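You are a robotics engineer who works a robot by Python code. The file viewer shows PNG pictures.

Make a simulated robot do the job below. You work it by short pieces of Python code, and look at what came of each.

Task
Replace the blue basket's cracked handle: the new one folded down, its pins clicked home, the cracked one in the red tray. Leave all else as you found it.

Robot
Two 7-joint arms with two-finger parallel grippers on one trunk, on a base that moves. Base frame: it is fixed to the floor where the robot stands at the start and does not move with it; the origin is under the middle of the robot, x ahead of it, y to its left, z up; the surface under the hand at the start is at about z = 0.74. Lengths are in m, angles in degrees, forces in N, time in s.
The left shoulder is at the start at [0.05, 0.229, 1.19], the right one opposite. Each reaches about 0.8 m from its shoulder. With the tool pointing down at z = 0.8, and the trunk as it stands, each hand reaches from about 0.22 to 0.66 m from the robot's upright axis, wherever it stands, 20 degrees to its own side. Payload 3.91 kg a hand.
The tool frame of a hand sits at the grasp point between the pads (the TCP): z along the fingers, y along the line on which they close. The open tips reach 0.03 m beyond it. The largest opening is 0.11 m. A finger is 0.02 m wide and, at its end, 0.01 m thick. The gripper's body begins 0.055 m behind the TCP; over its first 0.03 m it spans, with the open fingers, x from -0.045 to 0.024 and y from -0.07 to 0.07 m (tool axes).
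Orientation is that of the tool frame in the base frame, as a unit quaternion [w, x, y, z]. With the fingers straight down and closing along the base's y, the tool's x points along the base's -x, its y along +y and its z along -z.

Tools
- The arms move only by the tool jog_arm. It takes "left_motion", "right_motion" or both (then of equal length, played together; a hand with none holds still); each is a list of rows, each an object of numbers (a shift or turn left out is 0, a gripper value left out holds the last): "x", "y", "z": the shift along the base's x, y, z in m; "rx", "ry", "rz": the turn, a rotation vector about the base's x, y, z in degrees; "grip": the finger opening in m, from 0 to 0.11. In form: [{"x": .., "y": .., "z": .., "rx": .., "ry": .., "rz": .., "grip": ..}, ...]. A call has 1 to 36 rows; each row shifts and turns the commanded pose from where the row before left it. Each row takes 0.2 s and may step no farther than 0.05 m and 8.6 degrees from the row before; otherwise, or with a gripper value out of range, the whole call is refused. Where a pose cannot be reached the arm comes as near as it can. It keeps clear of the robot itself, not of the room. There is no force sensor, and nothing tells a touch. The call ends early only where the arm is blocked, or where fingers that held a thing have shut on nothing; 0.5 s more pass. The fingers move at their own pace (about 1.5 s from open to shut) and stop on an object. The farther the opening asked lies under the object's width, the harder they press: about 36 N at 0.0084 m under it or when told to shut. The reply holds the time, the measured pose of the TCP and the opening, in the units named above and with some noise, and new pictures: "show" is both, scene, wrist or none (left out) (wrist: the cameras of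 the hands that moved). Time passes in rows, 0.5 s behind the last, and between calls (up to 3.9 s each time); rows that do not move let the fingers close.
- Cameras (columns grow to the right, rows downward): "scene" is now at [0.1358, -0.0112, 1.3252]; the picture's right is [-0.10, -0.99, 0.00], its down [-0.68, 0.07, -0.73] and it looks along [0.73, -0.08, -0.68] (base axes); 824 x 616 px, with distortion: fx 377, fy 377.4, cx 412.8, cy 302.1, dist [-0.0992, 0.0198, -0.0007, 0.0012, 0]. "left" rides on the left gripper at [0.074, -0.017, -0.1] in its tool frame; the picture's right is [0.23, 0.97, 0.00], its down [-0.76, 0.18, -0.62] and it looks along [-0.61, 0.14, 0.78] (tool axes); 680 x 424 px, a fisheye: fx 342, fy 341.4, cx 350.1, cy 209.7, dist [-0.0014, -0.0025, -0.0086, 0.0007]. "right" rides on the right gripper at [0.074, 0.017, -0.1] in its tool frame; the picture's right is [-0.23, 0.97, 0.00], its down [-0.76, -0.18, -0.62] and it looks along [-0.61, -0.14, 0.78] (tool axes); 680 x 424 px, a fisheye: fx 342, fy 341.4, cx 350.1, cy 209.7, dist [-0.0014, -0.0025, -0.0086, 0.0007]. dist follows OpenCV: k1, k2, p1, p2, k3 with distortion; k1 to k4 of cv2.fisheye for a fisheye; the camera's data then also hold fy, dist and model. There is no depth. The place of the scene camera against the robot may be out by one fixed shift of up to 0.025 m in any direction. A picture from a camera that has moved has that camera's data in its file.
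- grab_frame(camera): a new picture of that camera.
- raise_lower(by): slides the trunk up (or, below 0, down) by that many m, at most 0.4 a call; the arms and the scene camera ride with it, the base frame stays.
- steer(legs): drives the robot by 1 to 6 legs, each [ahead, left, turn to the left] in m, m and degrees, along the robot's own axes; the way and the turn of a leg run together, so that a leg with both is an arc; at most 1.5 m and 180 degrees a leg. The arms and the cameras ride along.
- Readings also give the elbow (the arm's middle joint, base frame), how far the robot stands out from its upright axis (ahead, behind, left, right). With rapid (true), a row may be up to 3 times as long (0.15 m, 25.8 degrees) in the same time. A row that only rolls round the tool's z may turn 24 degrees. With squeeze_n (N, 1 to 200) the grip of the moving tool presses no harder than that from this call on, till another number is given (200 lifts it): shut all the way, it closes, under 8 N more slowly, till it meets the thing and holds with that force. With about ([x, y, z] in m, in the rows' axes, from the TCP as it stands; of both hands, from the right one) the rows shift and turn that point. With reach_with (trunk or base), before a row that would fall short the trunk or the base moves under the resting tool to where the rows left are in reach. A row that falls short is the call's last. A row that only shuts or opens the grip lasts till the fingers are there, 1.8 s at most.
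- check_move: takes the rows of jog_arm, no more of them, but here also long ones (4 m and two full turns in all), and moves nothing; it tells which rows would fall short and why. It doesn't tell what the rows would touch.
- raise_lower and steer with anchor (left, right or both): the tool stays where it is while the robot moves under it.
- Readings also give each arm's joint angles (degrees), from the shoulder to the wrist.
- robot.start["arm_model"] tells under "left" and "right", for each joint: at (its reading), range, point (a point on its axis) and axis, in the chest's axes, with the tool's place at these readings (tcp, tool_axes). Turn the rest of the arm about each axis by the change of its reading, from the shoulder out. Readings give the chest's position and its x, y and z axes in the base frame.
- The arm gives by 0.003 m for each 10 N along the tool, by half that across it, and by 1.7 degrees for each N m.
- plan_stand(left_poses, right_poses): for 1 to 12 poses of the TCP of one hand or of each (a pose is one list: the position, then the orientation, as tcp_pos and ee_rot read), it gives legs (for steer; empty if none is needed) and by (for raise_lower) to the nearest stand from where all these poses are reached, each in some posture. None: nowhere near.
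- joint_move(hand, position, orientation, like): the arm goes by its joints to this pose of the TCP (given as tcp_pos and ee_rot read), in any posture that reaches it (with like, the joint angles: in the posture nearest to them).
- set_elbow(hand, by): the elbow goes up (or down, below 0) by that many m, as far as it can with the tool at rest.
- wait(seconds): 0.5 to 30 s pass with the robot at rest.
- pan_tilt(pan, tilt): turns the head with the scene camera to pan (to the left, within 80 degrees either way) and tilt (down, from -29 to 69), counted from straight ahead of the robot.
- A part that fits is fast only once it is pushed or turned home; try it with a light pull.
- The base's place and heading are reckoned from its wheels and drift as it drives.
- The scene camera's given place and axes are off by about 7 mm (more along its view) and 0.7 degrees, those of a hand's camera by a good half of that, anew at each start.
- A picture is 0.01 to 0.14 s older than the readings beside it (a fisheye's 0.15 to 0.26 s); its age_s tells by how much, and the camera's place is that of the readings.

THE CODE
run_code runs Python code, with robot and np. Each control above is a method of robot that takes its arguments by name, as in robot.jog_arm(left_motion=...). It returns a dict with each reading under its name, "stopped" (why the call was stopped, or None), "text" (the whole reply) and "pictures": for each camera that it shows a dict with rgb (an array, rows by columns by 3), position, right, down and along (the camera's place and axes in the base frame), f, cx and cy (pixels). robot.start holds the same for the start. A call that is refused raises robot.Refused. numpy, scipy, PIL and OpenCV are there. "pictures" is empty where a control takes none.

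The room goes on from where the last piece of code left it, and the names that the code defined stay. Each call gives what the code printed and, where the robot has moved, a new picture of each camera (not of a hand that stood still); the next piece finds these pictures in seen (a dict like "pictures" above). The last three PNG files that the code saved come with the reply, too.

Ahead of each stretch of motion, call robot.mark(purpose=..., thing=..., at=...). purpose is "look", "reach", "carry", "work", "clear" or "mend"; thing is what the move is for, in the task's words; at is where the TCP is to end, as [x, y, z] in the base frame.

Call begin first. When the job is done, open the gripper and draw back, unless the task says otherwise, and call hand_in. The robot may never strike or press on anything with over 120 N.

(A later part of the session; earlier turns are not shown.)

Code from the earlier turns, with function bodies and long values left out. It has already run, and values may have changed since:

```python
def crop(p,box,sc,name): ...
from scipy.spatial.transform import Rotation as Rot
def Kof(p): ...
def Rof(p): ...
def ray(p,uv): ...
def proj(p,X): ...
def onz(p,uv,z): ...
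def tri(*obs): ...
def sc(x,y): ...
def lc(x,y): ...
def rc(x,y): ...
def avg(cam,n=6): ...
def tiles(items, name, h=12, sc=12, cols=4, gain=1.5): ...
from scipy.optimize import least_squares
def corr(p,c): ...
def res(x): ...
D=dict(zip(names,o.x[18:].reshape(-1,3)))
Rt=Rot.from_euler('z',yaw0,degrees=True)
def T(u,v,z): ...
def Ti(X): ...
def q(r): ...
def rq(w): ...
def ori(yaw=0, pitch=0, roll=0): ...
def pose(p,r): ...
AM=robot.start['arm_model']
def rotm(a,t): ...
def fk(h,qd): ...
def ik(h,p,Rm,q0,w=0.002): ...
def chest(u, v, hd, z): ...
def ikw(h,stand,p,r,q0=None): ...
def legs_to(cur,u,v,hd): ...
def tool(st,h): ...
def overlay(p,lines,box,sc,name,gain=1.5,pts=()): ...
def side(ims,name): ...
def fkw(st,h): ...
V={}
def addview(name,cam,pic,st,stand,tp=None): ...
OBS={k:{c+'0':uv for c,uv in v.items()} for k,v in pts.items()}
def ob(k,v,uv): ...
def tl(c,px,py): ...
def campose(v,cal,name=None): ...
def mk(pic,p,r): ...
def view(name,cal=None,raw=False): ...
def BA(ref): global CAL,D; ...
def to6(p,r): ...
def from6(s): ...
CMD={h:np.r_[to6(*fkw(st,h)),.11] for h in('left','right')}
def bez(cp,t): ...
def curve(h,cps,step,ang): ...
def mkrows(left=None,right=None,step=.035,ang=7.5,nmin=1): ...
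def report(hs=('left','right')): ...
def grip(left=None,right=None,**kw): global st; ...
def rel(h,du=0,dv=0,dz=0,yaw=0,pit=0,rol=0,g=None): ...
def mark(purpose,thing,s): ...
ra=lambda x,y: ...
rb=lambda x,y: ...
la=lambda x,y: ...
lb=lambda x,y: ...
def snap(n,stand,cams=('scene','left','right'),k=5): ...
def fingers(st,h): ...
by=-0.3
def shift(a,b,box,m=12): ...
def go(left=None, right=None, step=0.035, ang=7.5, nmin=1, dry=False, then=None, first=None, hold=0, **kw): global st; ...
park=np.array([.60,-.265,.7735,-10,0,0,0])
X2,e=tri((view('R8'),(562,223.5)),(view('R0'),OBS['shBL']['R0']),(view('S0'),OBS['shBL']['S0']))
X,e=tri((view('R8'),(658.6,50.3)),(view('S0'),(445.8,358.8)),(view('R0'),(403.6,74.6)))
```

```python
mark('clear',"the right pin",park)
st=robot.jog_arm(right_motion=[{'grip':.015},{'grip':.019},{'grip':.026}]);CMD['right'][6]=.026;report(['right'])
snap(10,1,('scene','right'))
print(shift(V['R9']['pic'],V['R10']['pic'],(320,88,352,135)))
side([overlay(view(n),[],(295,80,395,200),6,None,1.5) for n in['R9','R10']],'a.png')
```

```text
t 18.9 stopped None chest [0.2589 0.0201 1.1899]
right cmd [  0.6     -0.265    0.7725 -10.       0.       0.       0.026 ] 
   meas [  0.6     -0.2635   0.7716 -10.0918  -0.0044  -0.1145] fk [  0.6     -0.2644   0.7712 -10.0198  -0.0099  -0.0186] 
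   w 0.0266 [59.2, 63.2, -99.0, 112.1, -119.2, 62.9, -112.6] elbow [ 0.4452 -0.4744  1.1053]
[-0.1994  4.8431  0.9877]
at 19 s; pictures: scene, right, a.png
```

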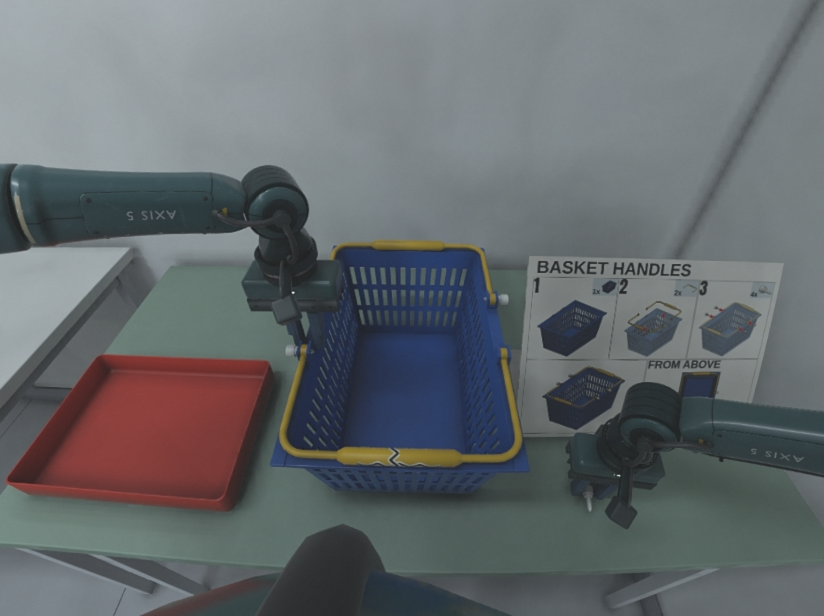

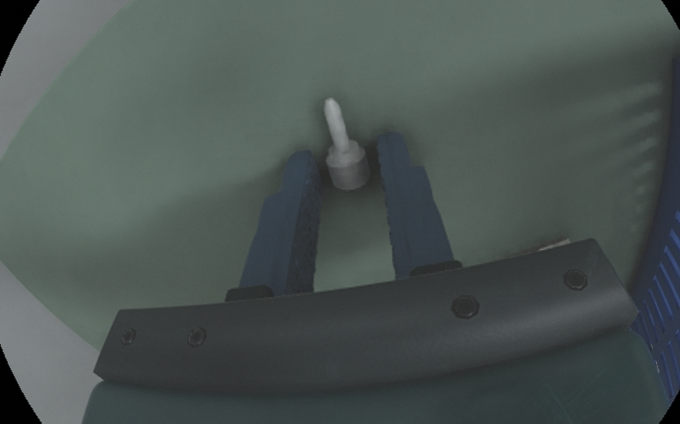

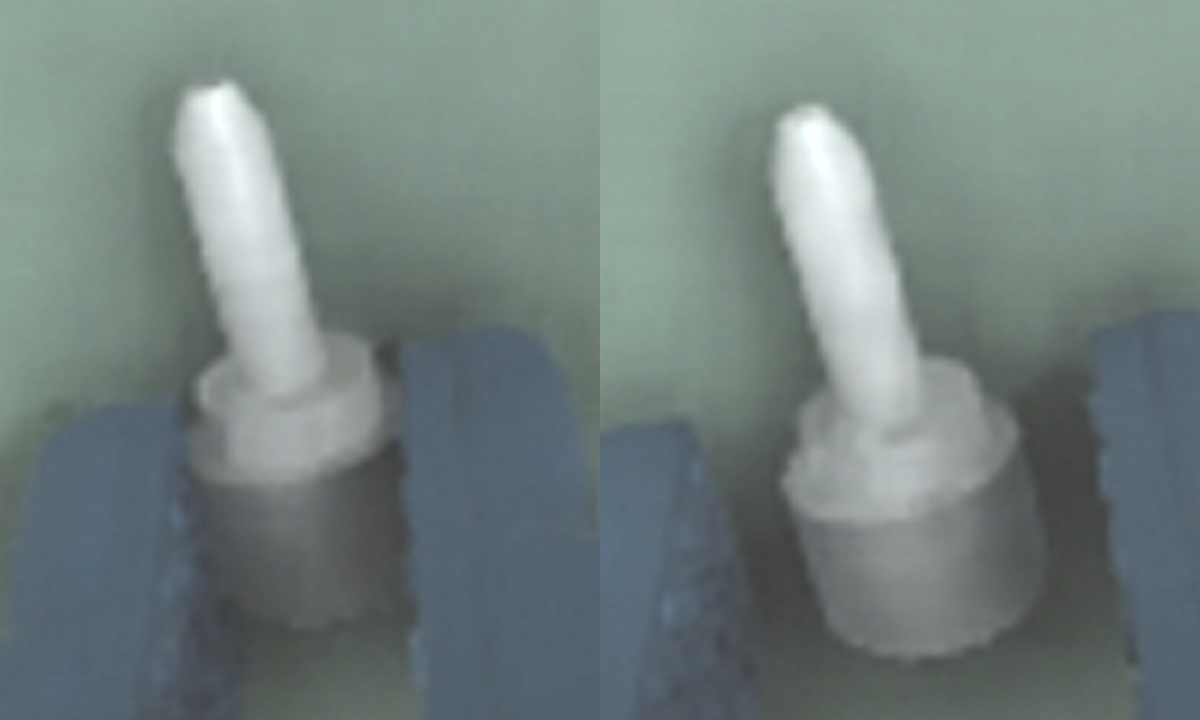

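```python
mark('reach',"the cracked handle's left pin",[.7098,.1685,.963])
go(left=[[.7365,.1488,1.02,by,0,0,.03],[.72,.16,1.03,45,0,0,.03],[.7098,.1685,.997,90+by,0,0,.03]],
   right=[[.60,-.265,.95,-10,0,0,.03],[.66,-.22,1.05,-5,0,0,.03],[.735,-.1148,.997,by,0,0,.03]],first=dict(left=.03,right=.03),step=.03)
snap(11,1)
# basket model: lug top corners, in the basket's own axes (origin midway between the near pins)
def lugs(which,side_):
    s=1 if side_=='L' else -1;u0=0 if which=='n' else .110
    return np.array([[u0+du,s*v,.011] for v in(.1226,.1262,.1358,.1394) for du in(-.0107,.0107)])
BK=np.array([.7093,.0173,.9432,-.3])
def Bw(X,b=None):
    b=BK if b is None else b; return Rt.apply(Rot.from_euler('z',b[3],degrees=True).apply(X)+b[:3])
def luglines(b=None):
    o=[]
    for w in'nf':
        for s in'LR':
            X=Bw(lugs(w,s),b);o+=[X[[0,1,3,2,0]],X[[4,5,7,6,4]]]
    return o
def around(n,X,w,h,sc,lines=(),pts=(),gain=1.4):
    p=view(n);c=np.round(proj(p,X));box=(c[0]-w/2,c[1]-h/2,c[0]+w/2,c[1]+h/2);print(n,'box',box[:2],'sc',sc,'w',w*sc);return overlay(p,lines,box,sc,None,gain,pts)
side([around('L11',Bw([0,.138,0]),80,100,8,luglines()),around('R11',Bw([0,-.131,0]),80,100,8,luglines())],'a.png')
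```

```text
t 22.8 stopped None chest [0.2589 0.0201 1.19  ]
left cmd [ 0.7098  0.1685  0.997  89.7     0.      0.      0.03  ] 
   meas [ 0.7084  0.1679  0.9963 89.8116  0.1696 -0.1542] fk [ 0.7086  0.1671  0.9961 89.757   0.1191 -0.1113] 
   w 0.0299 [105.6, 36.7, -110.6, 103.7, -80.3, 76.3, -26.8] elbow [0.5604 0.4219 1.2536]
right cmd [ 0.735  -0.1148  0.997  -0.3     0.      0.      0.03  ] 
   meas [ 0.7363 -0.1149  0.9967 -0.309  -0.3379 -0.1304] fk [ 0.7354 -0.1154  0.9959 -0.3807 -0.3092 -0.2707] 
   w 0.0303 [85.7, 34.7, -85.0, 96.2, -93.1, 93.3, -118.2] elbow [ 0.578  -0.3695  1.174 ]
L11 box (np.float64(313.0), np.float64(59.0)) sc 8 w 640
R11 box (np.float64(299.0), np.float64(35.0)) sc 8 w 640
at 23 s; pictures: scene, right, left, a.png
```

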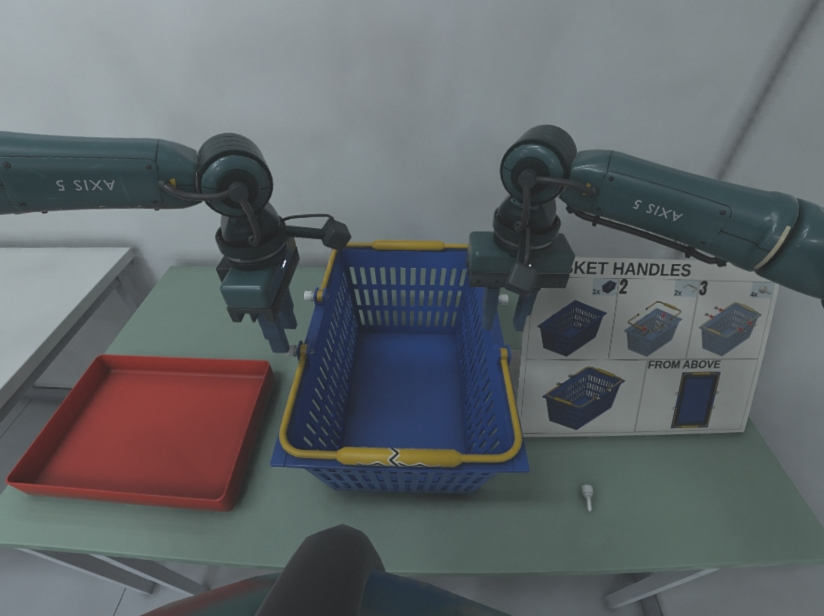

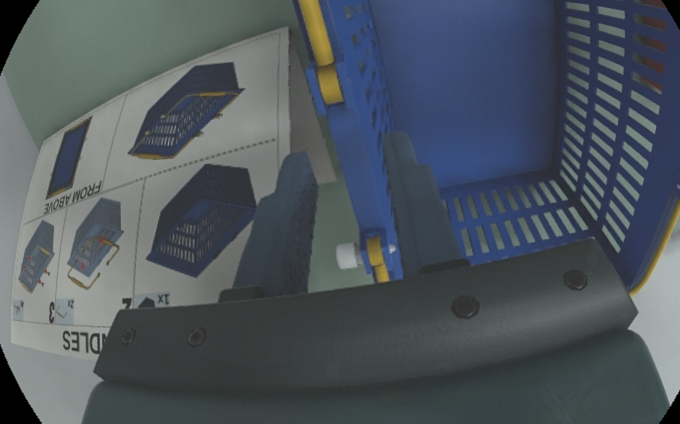

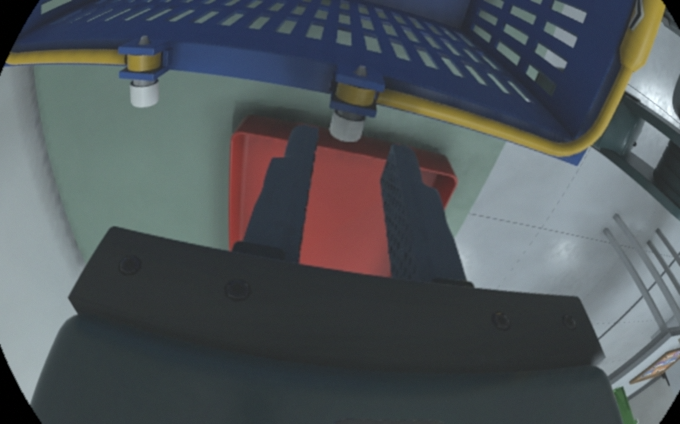

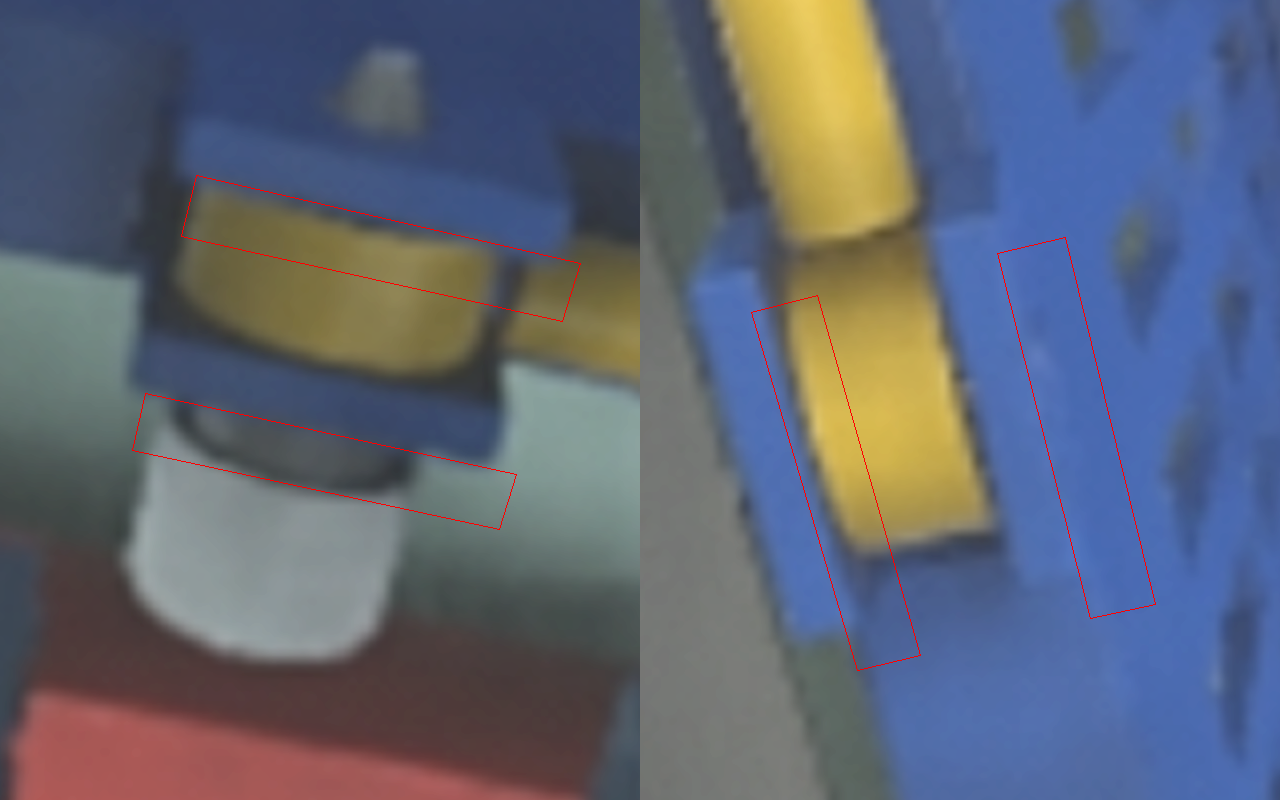

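```python
def fitBK(obs,freez=False):
    # obs: (view, point in basket axes, pixel)
    def f(x):
        return np.concatenate([proj(view(n),Bw(X,x))-uv for n,X,uv in obs]+[[(x[2]-.9432)/(.003 if freez else .00005)]])
    o=least_squares(f,BK,x_scale=[.001,.001,.001,.2]);print('BK',o.x,'res',np.round(o.fun,1));return o.x
def lugobs(n,w,s,box,sc,off,pix):
    return [(n,X,np.array([box[0]+(p[0]-off)/sc,box[1]+p[1]/sc])) for X,p in zip(lugs(w,s),pix) if p is not None]
o_=lugobs('L11','n','L',(313,59),8,0,[(572,203),(188,117),(560,258),(180,177),(505,412),(143,335),(492,465),(128,385)])+lugobs('R11','n','R',(299,35),8,640,[(1000,212),None,(935,228),(1025,590),(755,270),(857,630),(692,287),(795,645)])
fitBK(o_,True);BK=fitBK(o_)
def B6(u,v,z,yaw,g,pit=0): return np.r_[Ti(Bw([u,v,z])),yaw+BK[3],pit,0,g]
tl_,tr_=B6(0,.1525,.0205,90,.028),B6(.0265,-.131,.0105,0,.03);print(tl_,tr_)
go(left=tl_,right=tr_,step=.015,hold=1)
snap(12,1)
side([around('L12',Bw([0,.14,0]),110,110,6,luglines()+fingers(st,'left')),around('R12',Bw([0.01,-.131,0]),110,130,6,luglines()+fingers(st,'right'))],'a.png')
```

```text
BK [ 0.7089  0.0142  0.9418 -0.9296] res [ 0.5 -0.   0.6 -0.8 -0.3  0.5 -0.3 -0.7  0.6  0.4 -0.5 -0.7  0.1  0.7 -0.4  0.3  0.3  0.2 -0.1  0.   0.2  0.3  0.2  0.   0.1 -0.1 -0.2 -0.1  0.
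 -0.3 -0.5]
BK [ 0.7088  0.0141  0.9432 -1.0378] res [ 0.6  0.6  0.3 -0.3 -0.2  1.2 -0.6 -0.2  0.6  1.2 -0.9  0.   0.   1.6 -0.8  1.  -0.2  0.2 -0.6  0.  -0.3  0.7 -0.6  0.  -0.6  0.3 -1.1 -0.1 -0.8
  0.2 -0.3]
[ 0.7115  0.1666  0.9637 88.9622  0.      0.      0.028 ] [ 0.7329 -0.1173  0.9537 -1.0378  0.      0.      0.03  ]
t 23.9 stopped None chest [0.2589 0.0202 1.19  ]
left cmd [ 0.7115  0.1666  0.9637 88.9622  0.      0.      0.028 ] 
   meas [ 0.7123  0.1676  0.9623 89.3262  0.0845 -0.0774] fk [ 0.7115  0.1666  0.9621 89.1262  0.0987 -0.0766] 
   w 0.0299 [101.8, 35.8, -112.1, 102.5, -83.7, 73.2, -27.1] elbow [0.5662 0.4167 1.2385]
right cmd [ 0.7329 -0.1173  0.9537 -1.0378  0.      0.      0.03  ] 
   meas [ 0.7348 -0.1182  0.954  -0.887  -0.2148 -0.3531] fk [ 0.7347 -0.1193  0.9543 -0.9528 -0.1613 -0.2346] 
   w 0.0303 [81.7, 35.3, -87.1, 96.1, -96.9, 89.1, -118.2] elbow [ 0.5724 -0.3718  1.1564]
L12 box (np.float64(303.0), np.float64(84.0)) sc 6 w 660
R12 box (np.float64(288.0), np.float64(76.0)) sc 6 w 660
at 24 s; pictures: scene, right, left, a.png
```

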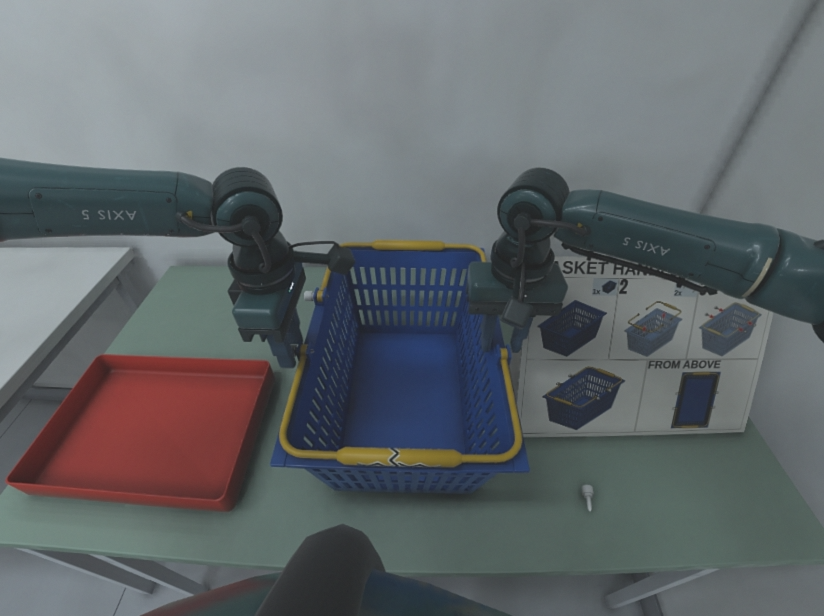

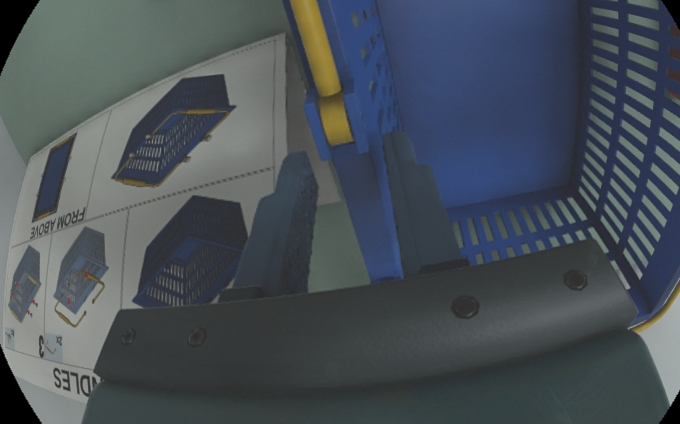

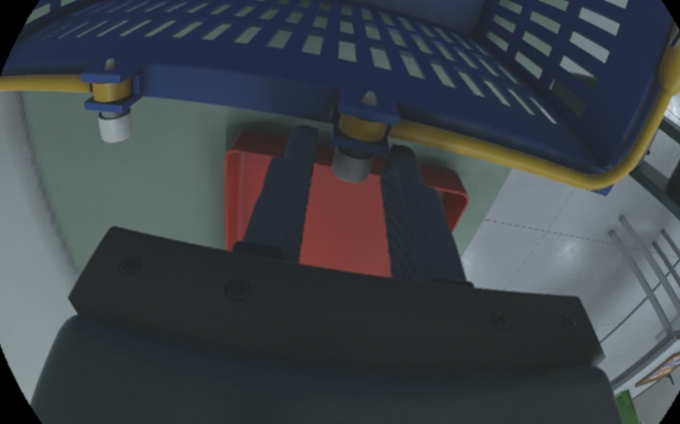

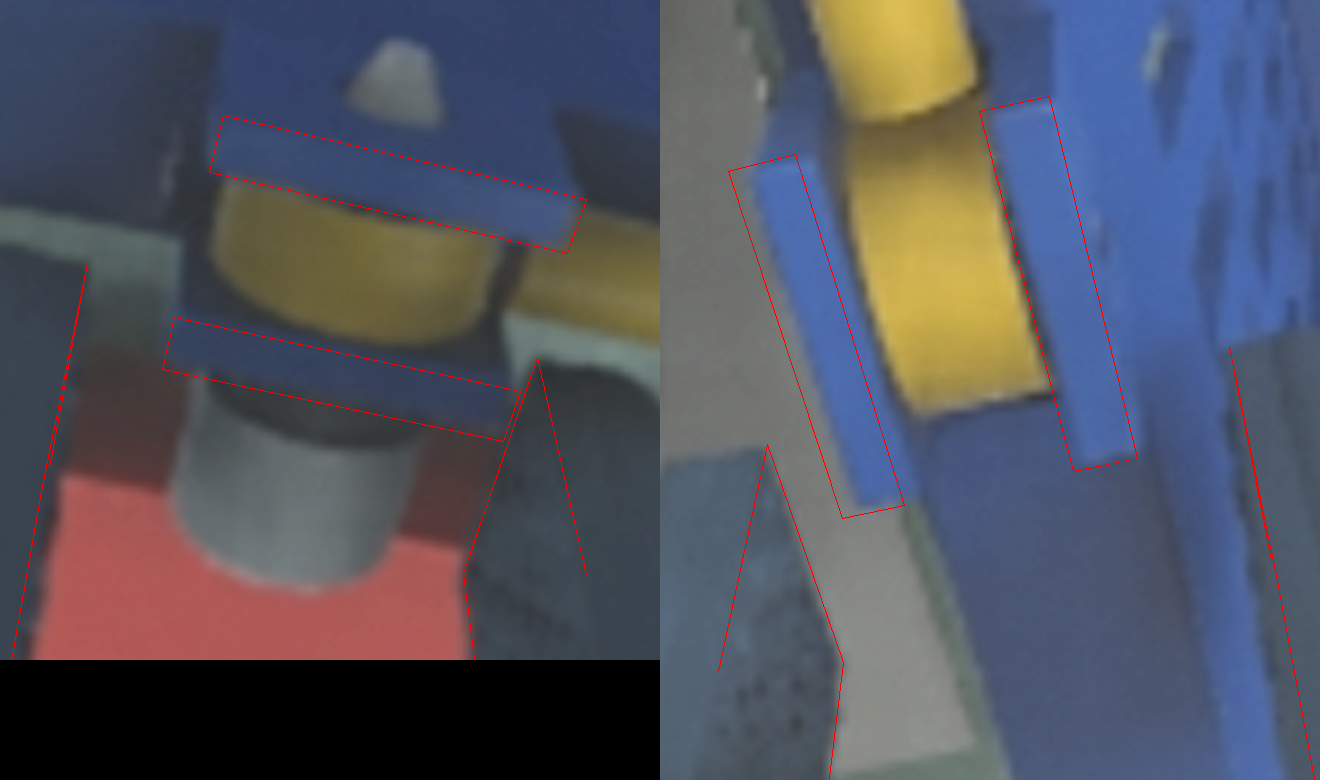

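```python
go(left=rel('left',du=-.0002),right=rel('right',dv=.0012),then=dict(left=0,right=0),hold=1)
snap(13,1)
print(shift(V['S12']['pic'],V['S13']['pic'],(330,435,470,475)))
side([around('L13',Bw([0,.14,0]),110,110,6,luglines()+fingers(st,'left')),around('R13',Bw([0.01,-.131,0]),110,130,6,luglines()+fingers(st,'right'))],'a.png')
```

```text
t 25.0 stopped None chest [0.259  0.0202 1.19  ]
left cmd [ 0.7113  0.1666  0.9637 88.9622  0.      0.      0.    ] 
   meas [ 0.7122  0.1677  0.9627 89.3262  0.0845 -0.0774] fk [ 0.7117  0.1672  0.9622 89.3241  0.0986 -0.0912] 
   w 0.0143 [101.8, 35.9, -112.1, 102.5, -83.7, 73.2, -27.0] elbow [0.5662 0.4167 1.2385]
right cmd [ 0.7329 -0.1161  0.9537 -1.0378  0.      0.      0.    ] 
   meas [ 0.7328 -0.1165  0.9536 -0.7726 -0.2144 -0.3534] fk [ 0.7334 -0.1169  0.9539 -0.8435 -0.1691 -0.3807] 
   w 0.0171 [81.7, 35.0, -87.2, 96.3, -97.0, 89.2, -117.8] elbow [ 0.5717 -0.373   1.152 ]
[-0.0647 -0.3336  0.9863]
L13 box (np.float64(304.0), np.float64(83.0)) sc 6 w 660
R13 box (np.float64(283.0), np.float64(81.0)) sc 6 w 660
at 25 s; pictures: scene, right, left, a.png
```

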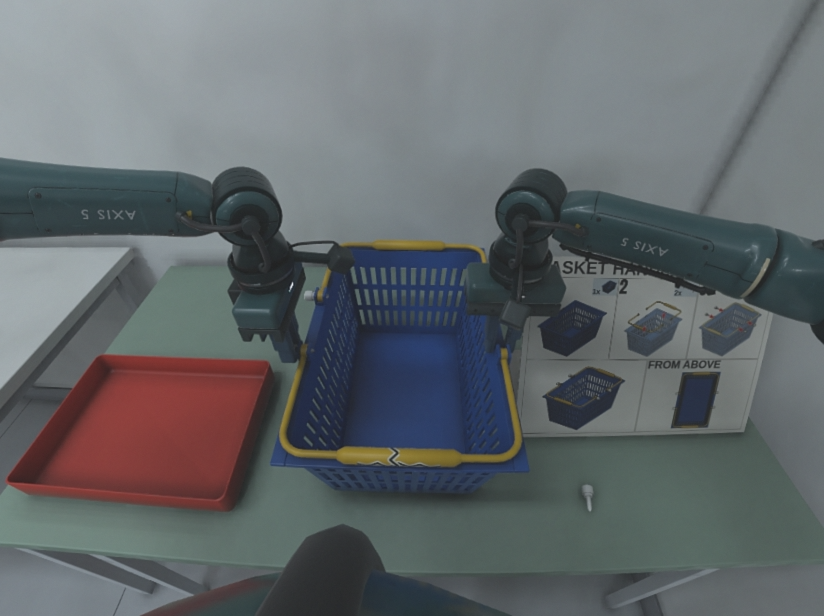

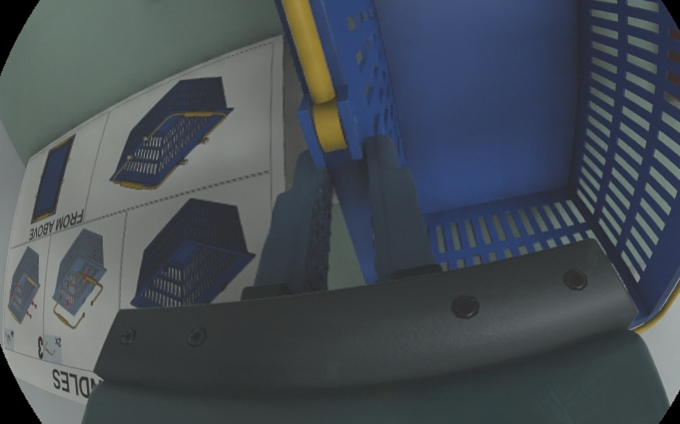

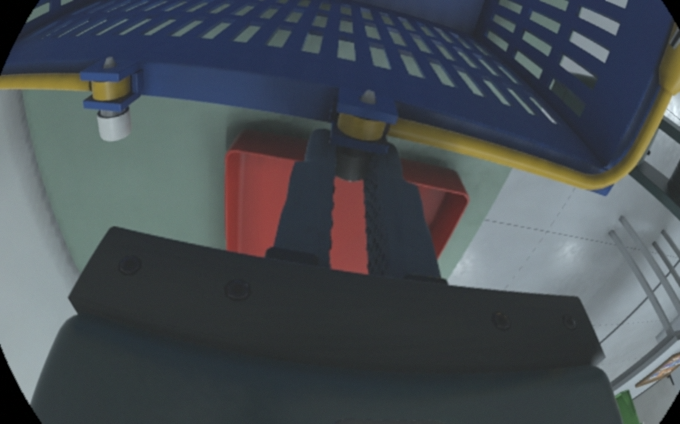

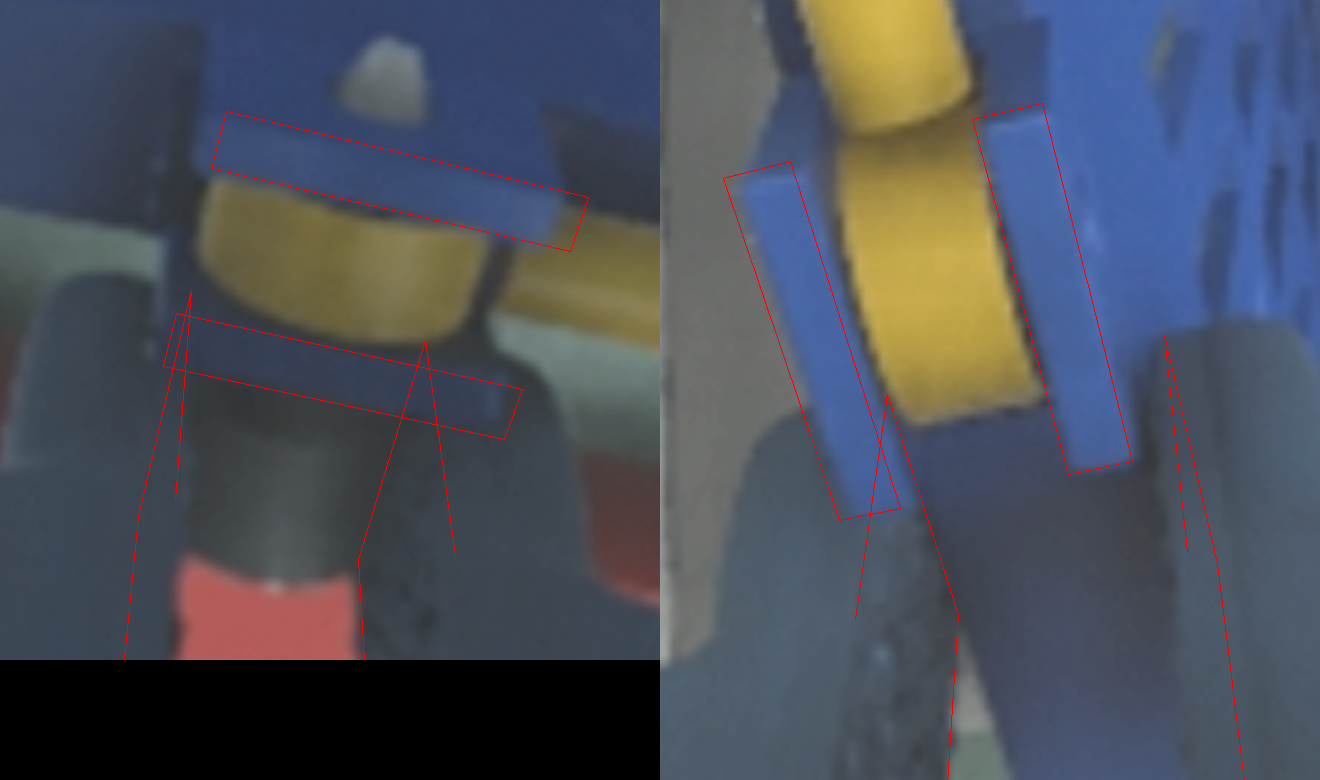

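```python
homeL=CMD['left'].copy(); holdR=CMD['right'].copy()
tg=rel('left',du=.0005,dv=.032,dz=-.0008)
mark('work',"the cracked handle's left pin",tg)
go(left=tg,step=.004)
snap(14,1)
print(shift(V['S13']['pic'],V['S14']['pic'],(330,435,470,475)));report(['right'])
side([around('L14',Bw([0,.155,0]),130,170,6,luglines(),gain=1.7),around('R14',Bw([0.01,-.131,0]),110,130,6,luglines())],'a.png')
side([around('S14',Bw([0,.155,0]),80,60,8,gain=1.7),around('L14',Bw([0.11,.135,0]),80,80,8,luglines(),gain=1.7)],'b.png')
```

```text
t 27.3 stopped None chest [0.259  0.0203 1.19  ]
left cmd [ 0.7118  0.1986  0.9629 88.9622  0.      0.      0.    ] 
   meas [ 0.7123  0.2005  0.963  89.1644  0.0844 -0.0776] fk [ 0.7123  0.1985  0.9628 89.1824  0.1593 -0.1731] 
   w 0.0143 [102.2, 40.9, -112.6, 103.7, -84.3, 73.6, -30.8] elbow [0.5548 0.4387 1.2351]
[-0.8388 -0.1313  0.9958]
t 27.3 stopped None chest [0.259  0.0203 1.19  ]
right cmd [ 0.7329 -0.1161  0.9537 -1.0378  0.      0.      0.    ] 
   meas [ 0.7328 -0.116   0.9537 -0.6598 -0.249   0.4482] fk [ 0.7331 -0.1161  0.9542 -0.5827 -0.1232  0.3649] 
   w 0.0169 [81.5, 35.3, -86.9, 96.5, -96.8, 88.7, -118.2] elbow [ 0.5709 -0.3688  1.1502]
L14 box (np.float64(305.0), np.float64(15.0)) sc 6 w 780
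R14 box (np.float64(280.0), np.float64(82.0)) sc 6 w 660
S14 box (np.float64(249.0), np.float64(319.0)) sc 8 w 640
L14 box (np.float64(69.0), np.float64(-23.0)) sc 8 w 640
at 27 s; pictures: scene, left, a.png, b.png
```

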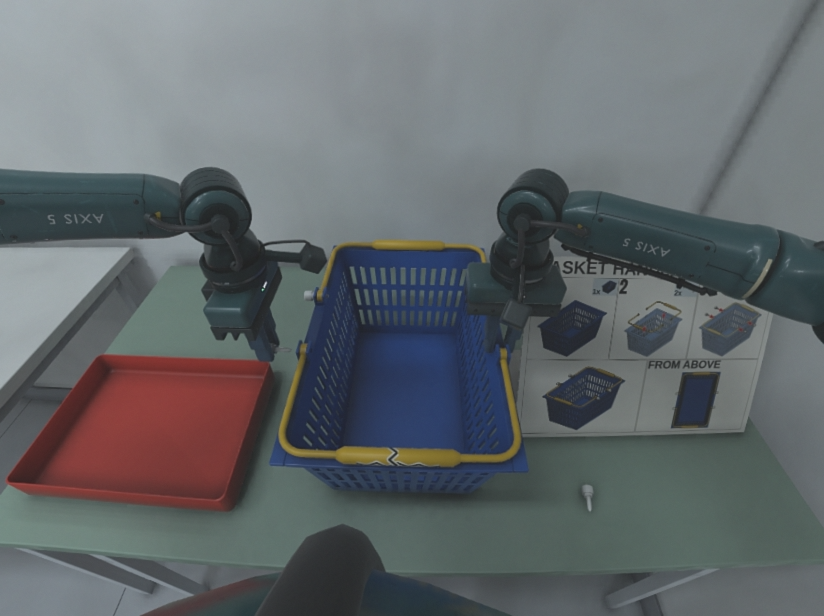

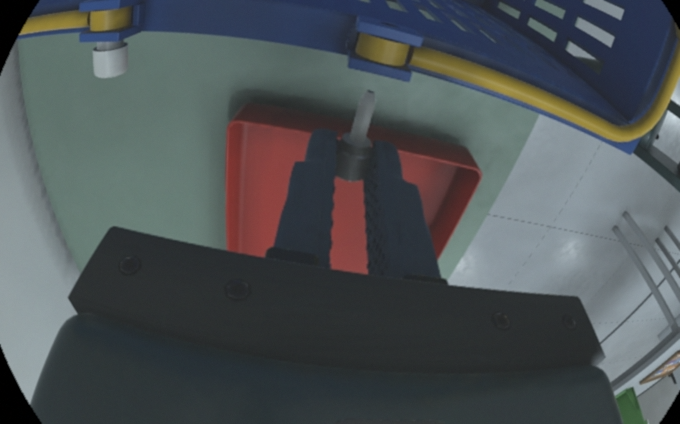

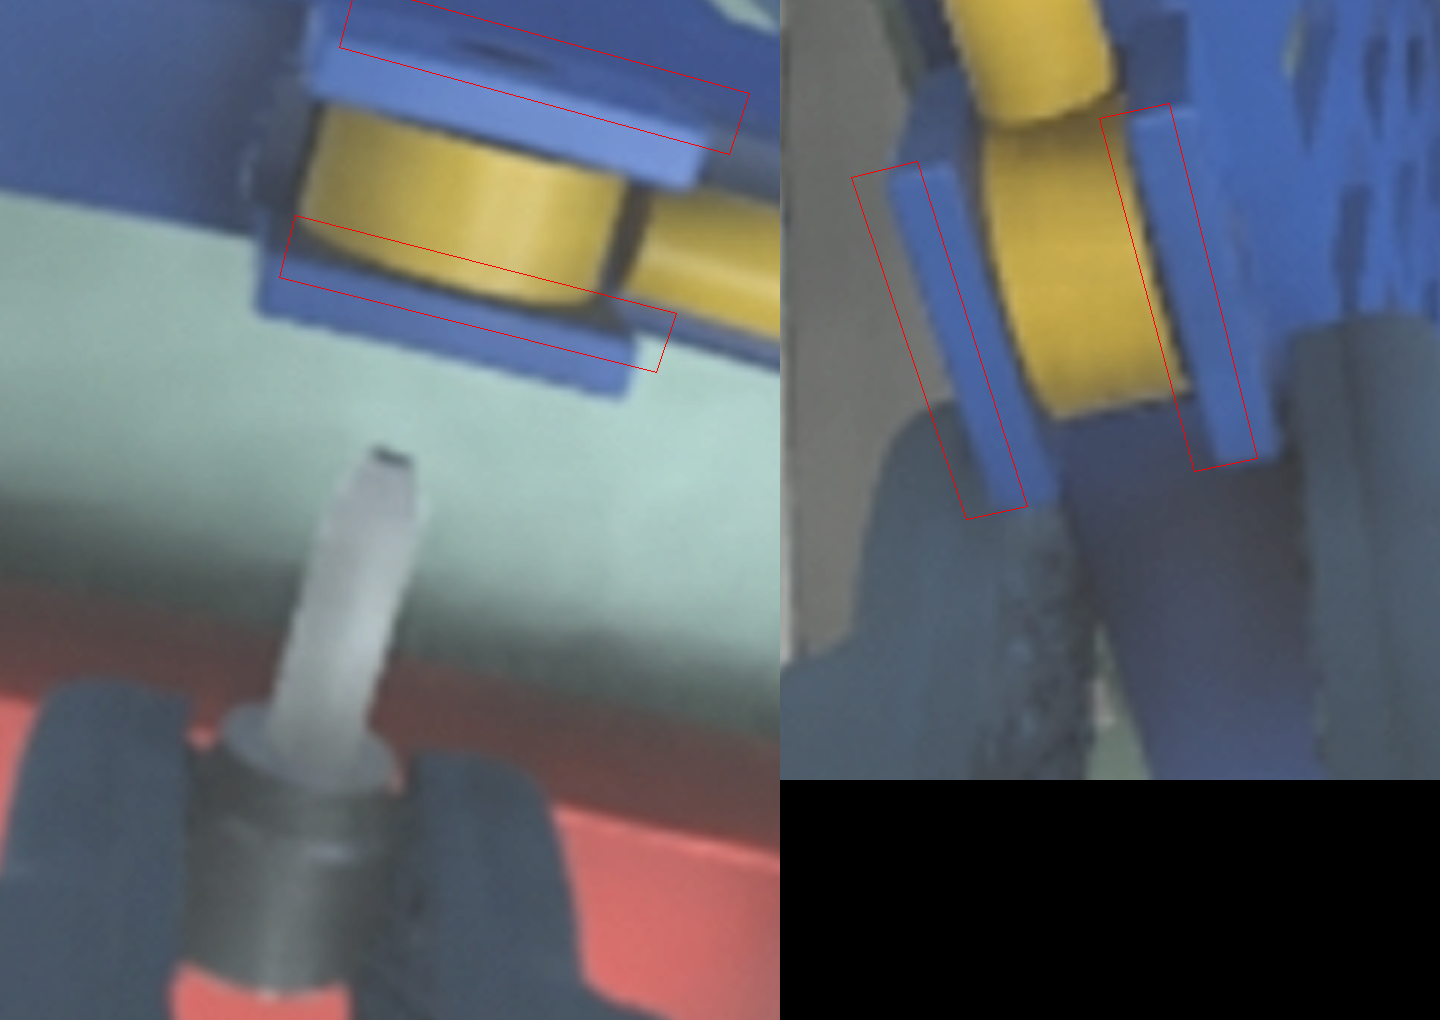

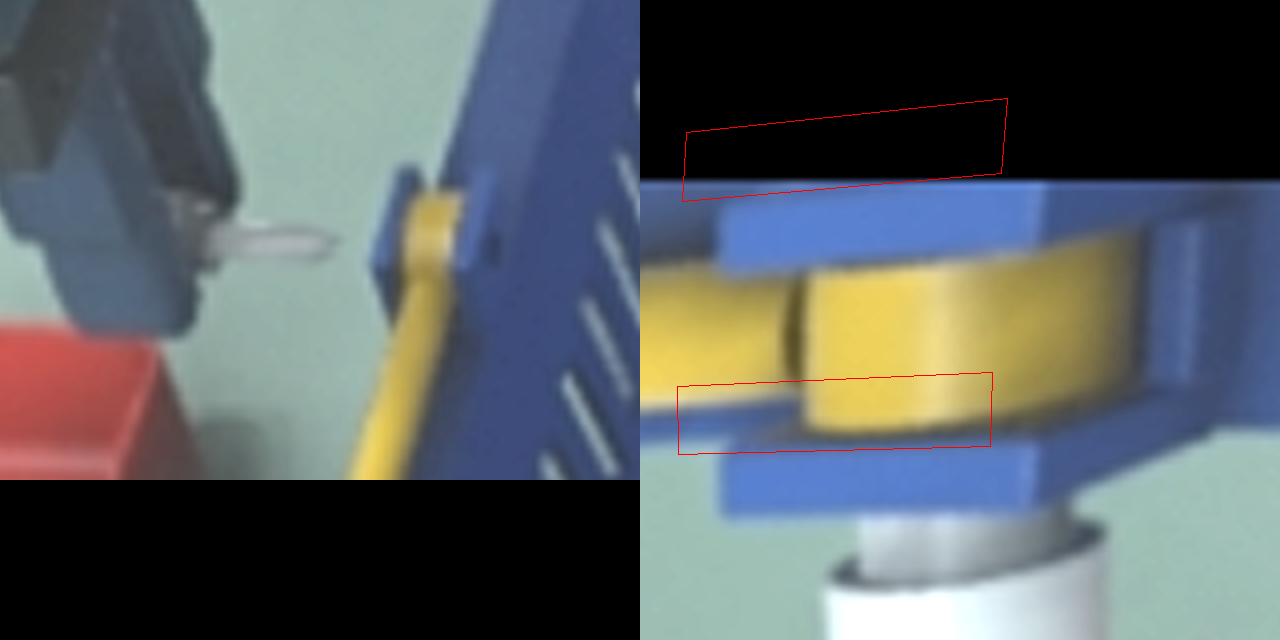

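```python
outL=CMD['left'].copy()
side([overlay(view('R4'),[],(0,20,150,270),5,None,2.2),overlay(view('L11'),[],(550,60,680,310),5,None,2.2)],'a.png')
for n,uv in [('R4',(10,222)),('R4',(115,138)),('R4',(80,150)),('R4',(50,170)),('R4',(30,95)),('R4',(68,193)),('L11',(607,231)),('L11',(617,217))]:
    print(n,uv,[Ti(onz(view(n),uv,z))[:2]-[.259,.02] for z in(0,.15,.3,.5,.74,.9)])
```

```text
R4 (10, 222) [array([-2.0299, -0.489 ]), array([-1.6916, -0.4345]), array([-1.3533, -0.3799]), array([-0.9022, -0.3072]), array([-0.3609, -0.2199]), array([-0.    , -0.1618])]
R4 (115, 138) [array([-0.6038, -0.3326]), array([-0.4587, -0.2992]), array([-0.3136, -0.2659]), array([-0.1201, -0.2214]), array([ 0.1121, -0.1681]), array([ 0.2669, -0.1325])]
R4 (80, 150) [array([-0.8514, -0.309 ]), array([-0.6727, -0.2788]), array([-0.4941, -0.2487]), array([-0.2559, -0.2085]), array([ 0.03  , -0.1602]), array([ 0.2205, -0.1281])]
R4 (50, 170) [array([-1.1647, -0.3235]), array([-0.9436, -0.2914]), array([-0.7225, -0.2592]), array([-0.4277, -0.2164]), array([-0.0739, -0.165 ]), array([ 0.1619, -0.1308])]
R4 (30, 95) [array([-1.0094,  0.0666]), array([-0.8094,  0.0459]), array([-0.6093,  0.0252]), array([-0.3425, -0.0025]), array([-0.0224, -0.0357]), array([ 0.191 , -0.0578])]
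R4 (68, 193) [array([-1.1345, -0.4835]), array([-0.9175, -0.4297]), array([-0.7005, -0.3759]), array([-0.4111, -0.3042]), array([-0.0639, -0.2181]), array([ 0.1675, -0.1607])]
L11 (607, 231) [array([-1.1364,  0.7582]), array([-0.9174,  0.665 ]), array([-0.6984,  0.5717]), array([-0.4063,  0.4474]), array([-0.0559,  0.2983]), array([0.1777, 0.1989])]
L11 (617, 217) [array([-1.1357,  0.6563]), array([-0.9168,  0.577 ]), array([-0.6979,  0.4977]), array([-0.406,  0.392]), array([-0.0557,  0.2651]), array([0.1778, 0.1805])]
at 27 s; pictures: a.png
```

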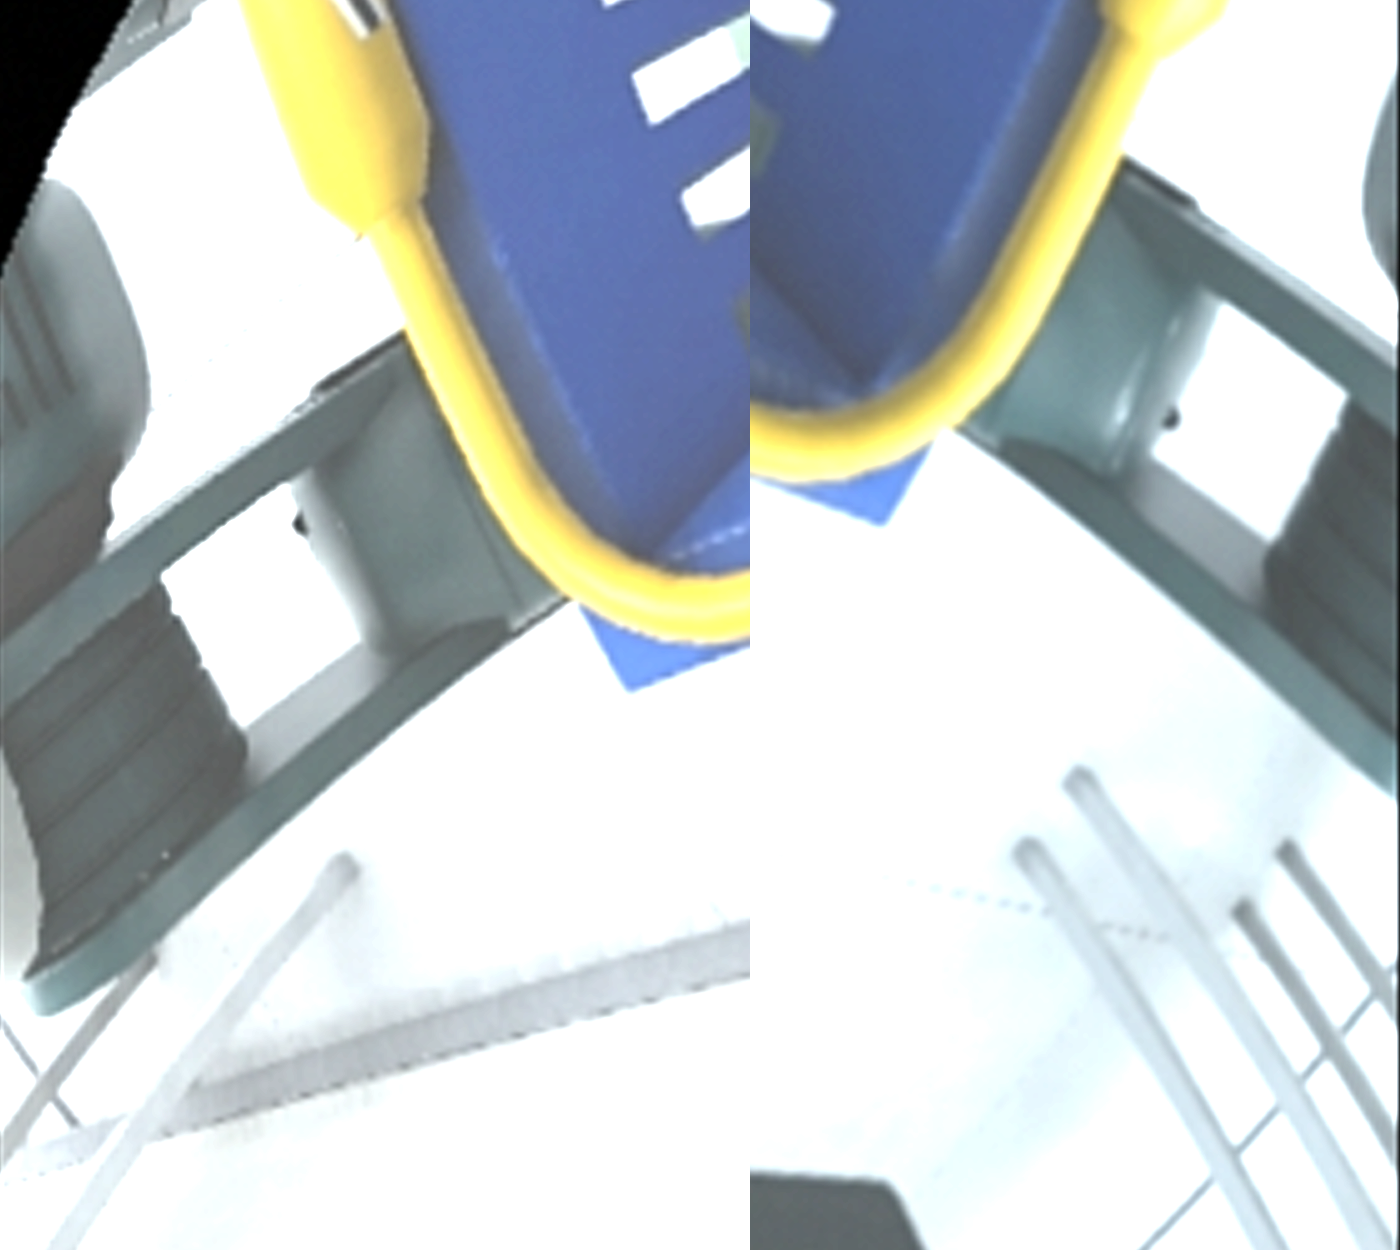

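```python
A_=lambda x,y:(x/5,20+y/5);B_=lambda x,y:(550+(x-750)/5,60+y/5)
for n,a,b in[('knob',A_(298,523),B_(1170,418)),('left shoe top',A_(315,388),B_(1100,475)),('right shoe top',A_(510,628),B_(1195,205))]:
    X,e=tri((view('R4'),a),(view('L11'),b));print(n,Ti(X)-[.259,.02,0],e)
def plane(n,a,b):
    o,d1=ray(view(n),a);_,d2=ray(view(n),b);return o,np.cross(d1,d2)
def edge(p1,p2):
    for z in(.3,.5,.74,.85):
        A=np.array([p1[1],p2[1],[0,0,1]]);print('  ',Ti(np.linalg.solve(A,[p1[0]@p1[1],p2[0]@p2[1],z]))-[.259,.02,0])
print('right outer');edge(plane('R4',A_(150,950),A_(500,640)),plane('L11',B_(1390,345),B_(1200,205)))
print('left outer');edge(plane('R4',A_(10,628),A_(310,400)),plane('L11',B_(1390,795),B_(1000,455)))
# sheet as a slab in table axes
SB,ST_=np.array([.692,.745]),np.array([.844,1.0064])
def dsheet(X):
    X=np.atleast_2d(X);d=ST_-SB;t=np.clip(((X[:,[0,2]]-SB)@d)/(d@d),0,1);c=SB+t[:,None]*d
    return np.sqrt(((X[:,[0,2]]-c)**2).sum(1)+(X[:,1]-np.clip(X[:,1],-.588,-.166))**2)
def clear(ps): 
    t=np.linspace(0,1,30)[:,None];return dsheet(ps[4]+t*(ps[5]-ps[4])).min(),dsheet(ps[3]+t*(ps[4]-ps[3])).min()
def family(stand,s6,seed):
    c,Rc_=chest(*stand);p,r=from6(s6);out=[]
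    lo,hi=np.array(AM['right']['range']).T
    for j3 in(-90,-110,-130,-145):
        def f(x):
            qd=np.r_[x[:2],j3,x[2:]];a,b,_=fk('right',qd);return np.r_[(a-Rc_.T@(p-c))*10,Rot.from_matrix(b@(Rc_.T@r.as_matrix()).T).as_rotvec()]
        o=least_squares(f,np.delete(seed,2),bounds=(np.delete(lo,2),np.delete(hi,2)));qd=np.r_[o.x[:2],j3,o.x[2:]]
        ps=Ti(fk('right',qd)[2]@Rc_.T+c);print('   ',np.round(qd),'err %.4f'%np.linalg.norm(o.fun),'elbow',ps[3],'clear',np.round(clear(ps),3))
for stand in[(.26,-.27,60,1.12),(.26,-.27,70,1.12),(.26,-.27,70,1.19),(.28,-.27,55,1.12),(.28,-.27,65,1.19)]:
    print(stand);family(stand,np.array([1.067,-.394,.776,-270,6,0]),np.array([60,70,-130,45,-170,60,90.]))
```

```text
knob [ 1.3752 -0.0435  1.8318] [0.0098 0.0098]
left shoe top [ 1.3374 -0.1043  1.8458] [0.0232 0.0232]
right shoe top [1.1863 0.073  1.7536] [0.0271 0.0271]
right outer
   [2.1875 0.1055 0.3   ]
   [2.0646 0.1025 0.5   ]
   [1.9172 0.0989 0.74  ]
   [1.8496 0.0973 0.85  ]
left outer
   [ 2.4604 -0.1538  0.3   ]
   [ 2.2915 -0.1469  0.5   ]
   [ 2.0889 -0.1386  0.74  ]
   [ 1.9961 -0.1348  0.85  ]
(0.26, -0.27, 60, 1.12)
Traceback (most recent call last):
  File "code31", line 28, in <module>
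    print(stand);family(stand,np.array([1.067,-.394,.776,-270,6,0]),np.array([60,70,-130,45,-170,60,90.]))
                 ~~~~~~^^^^^^^^^^^^^^^^^^^^^^^^^^^^^^^^^^^^^^^^^^^^^^^^^^^^^^^^^^^^^^^^^^^^^^^^^^^^^^^^^^^
  File "code31", line 25, in family
    o=least_squares(f,np.delete(seed,2),bounds=(np.delete(lo,2),np.delete(hi,2)));qd=np.r_[o.x[:2],j3,o.x[2:]]
ValueError: Initial guess is outside of provided bounds
at 27 s; pictures: none, as the robot has not moved
```

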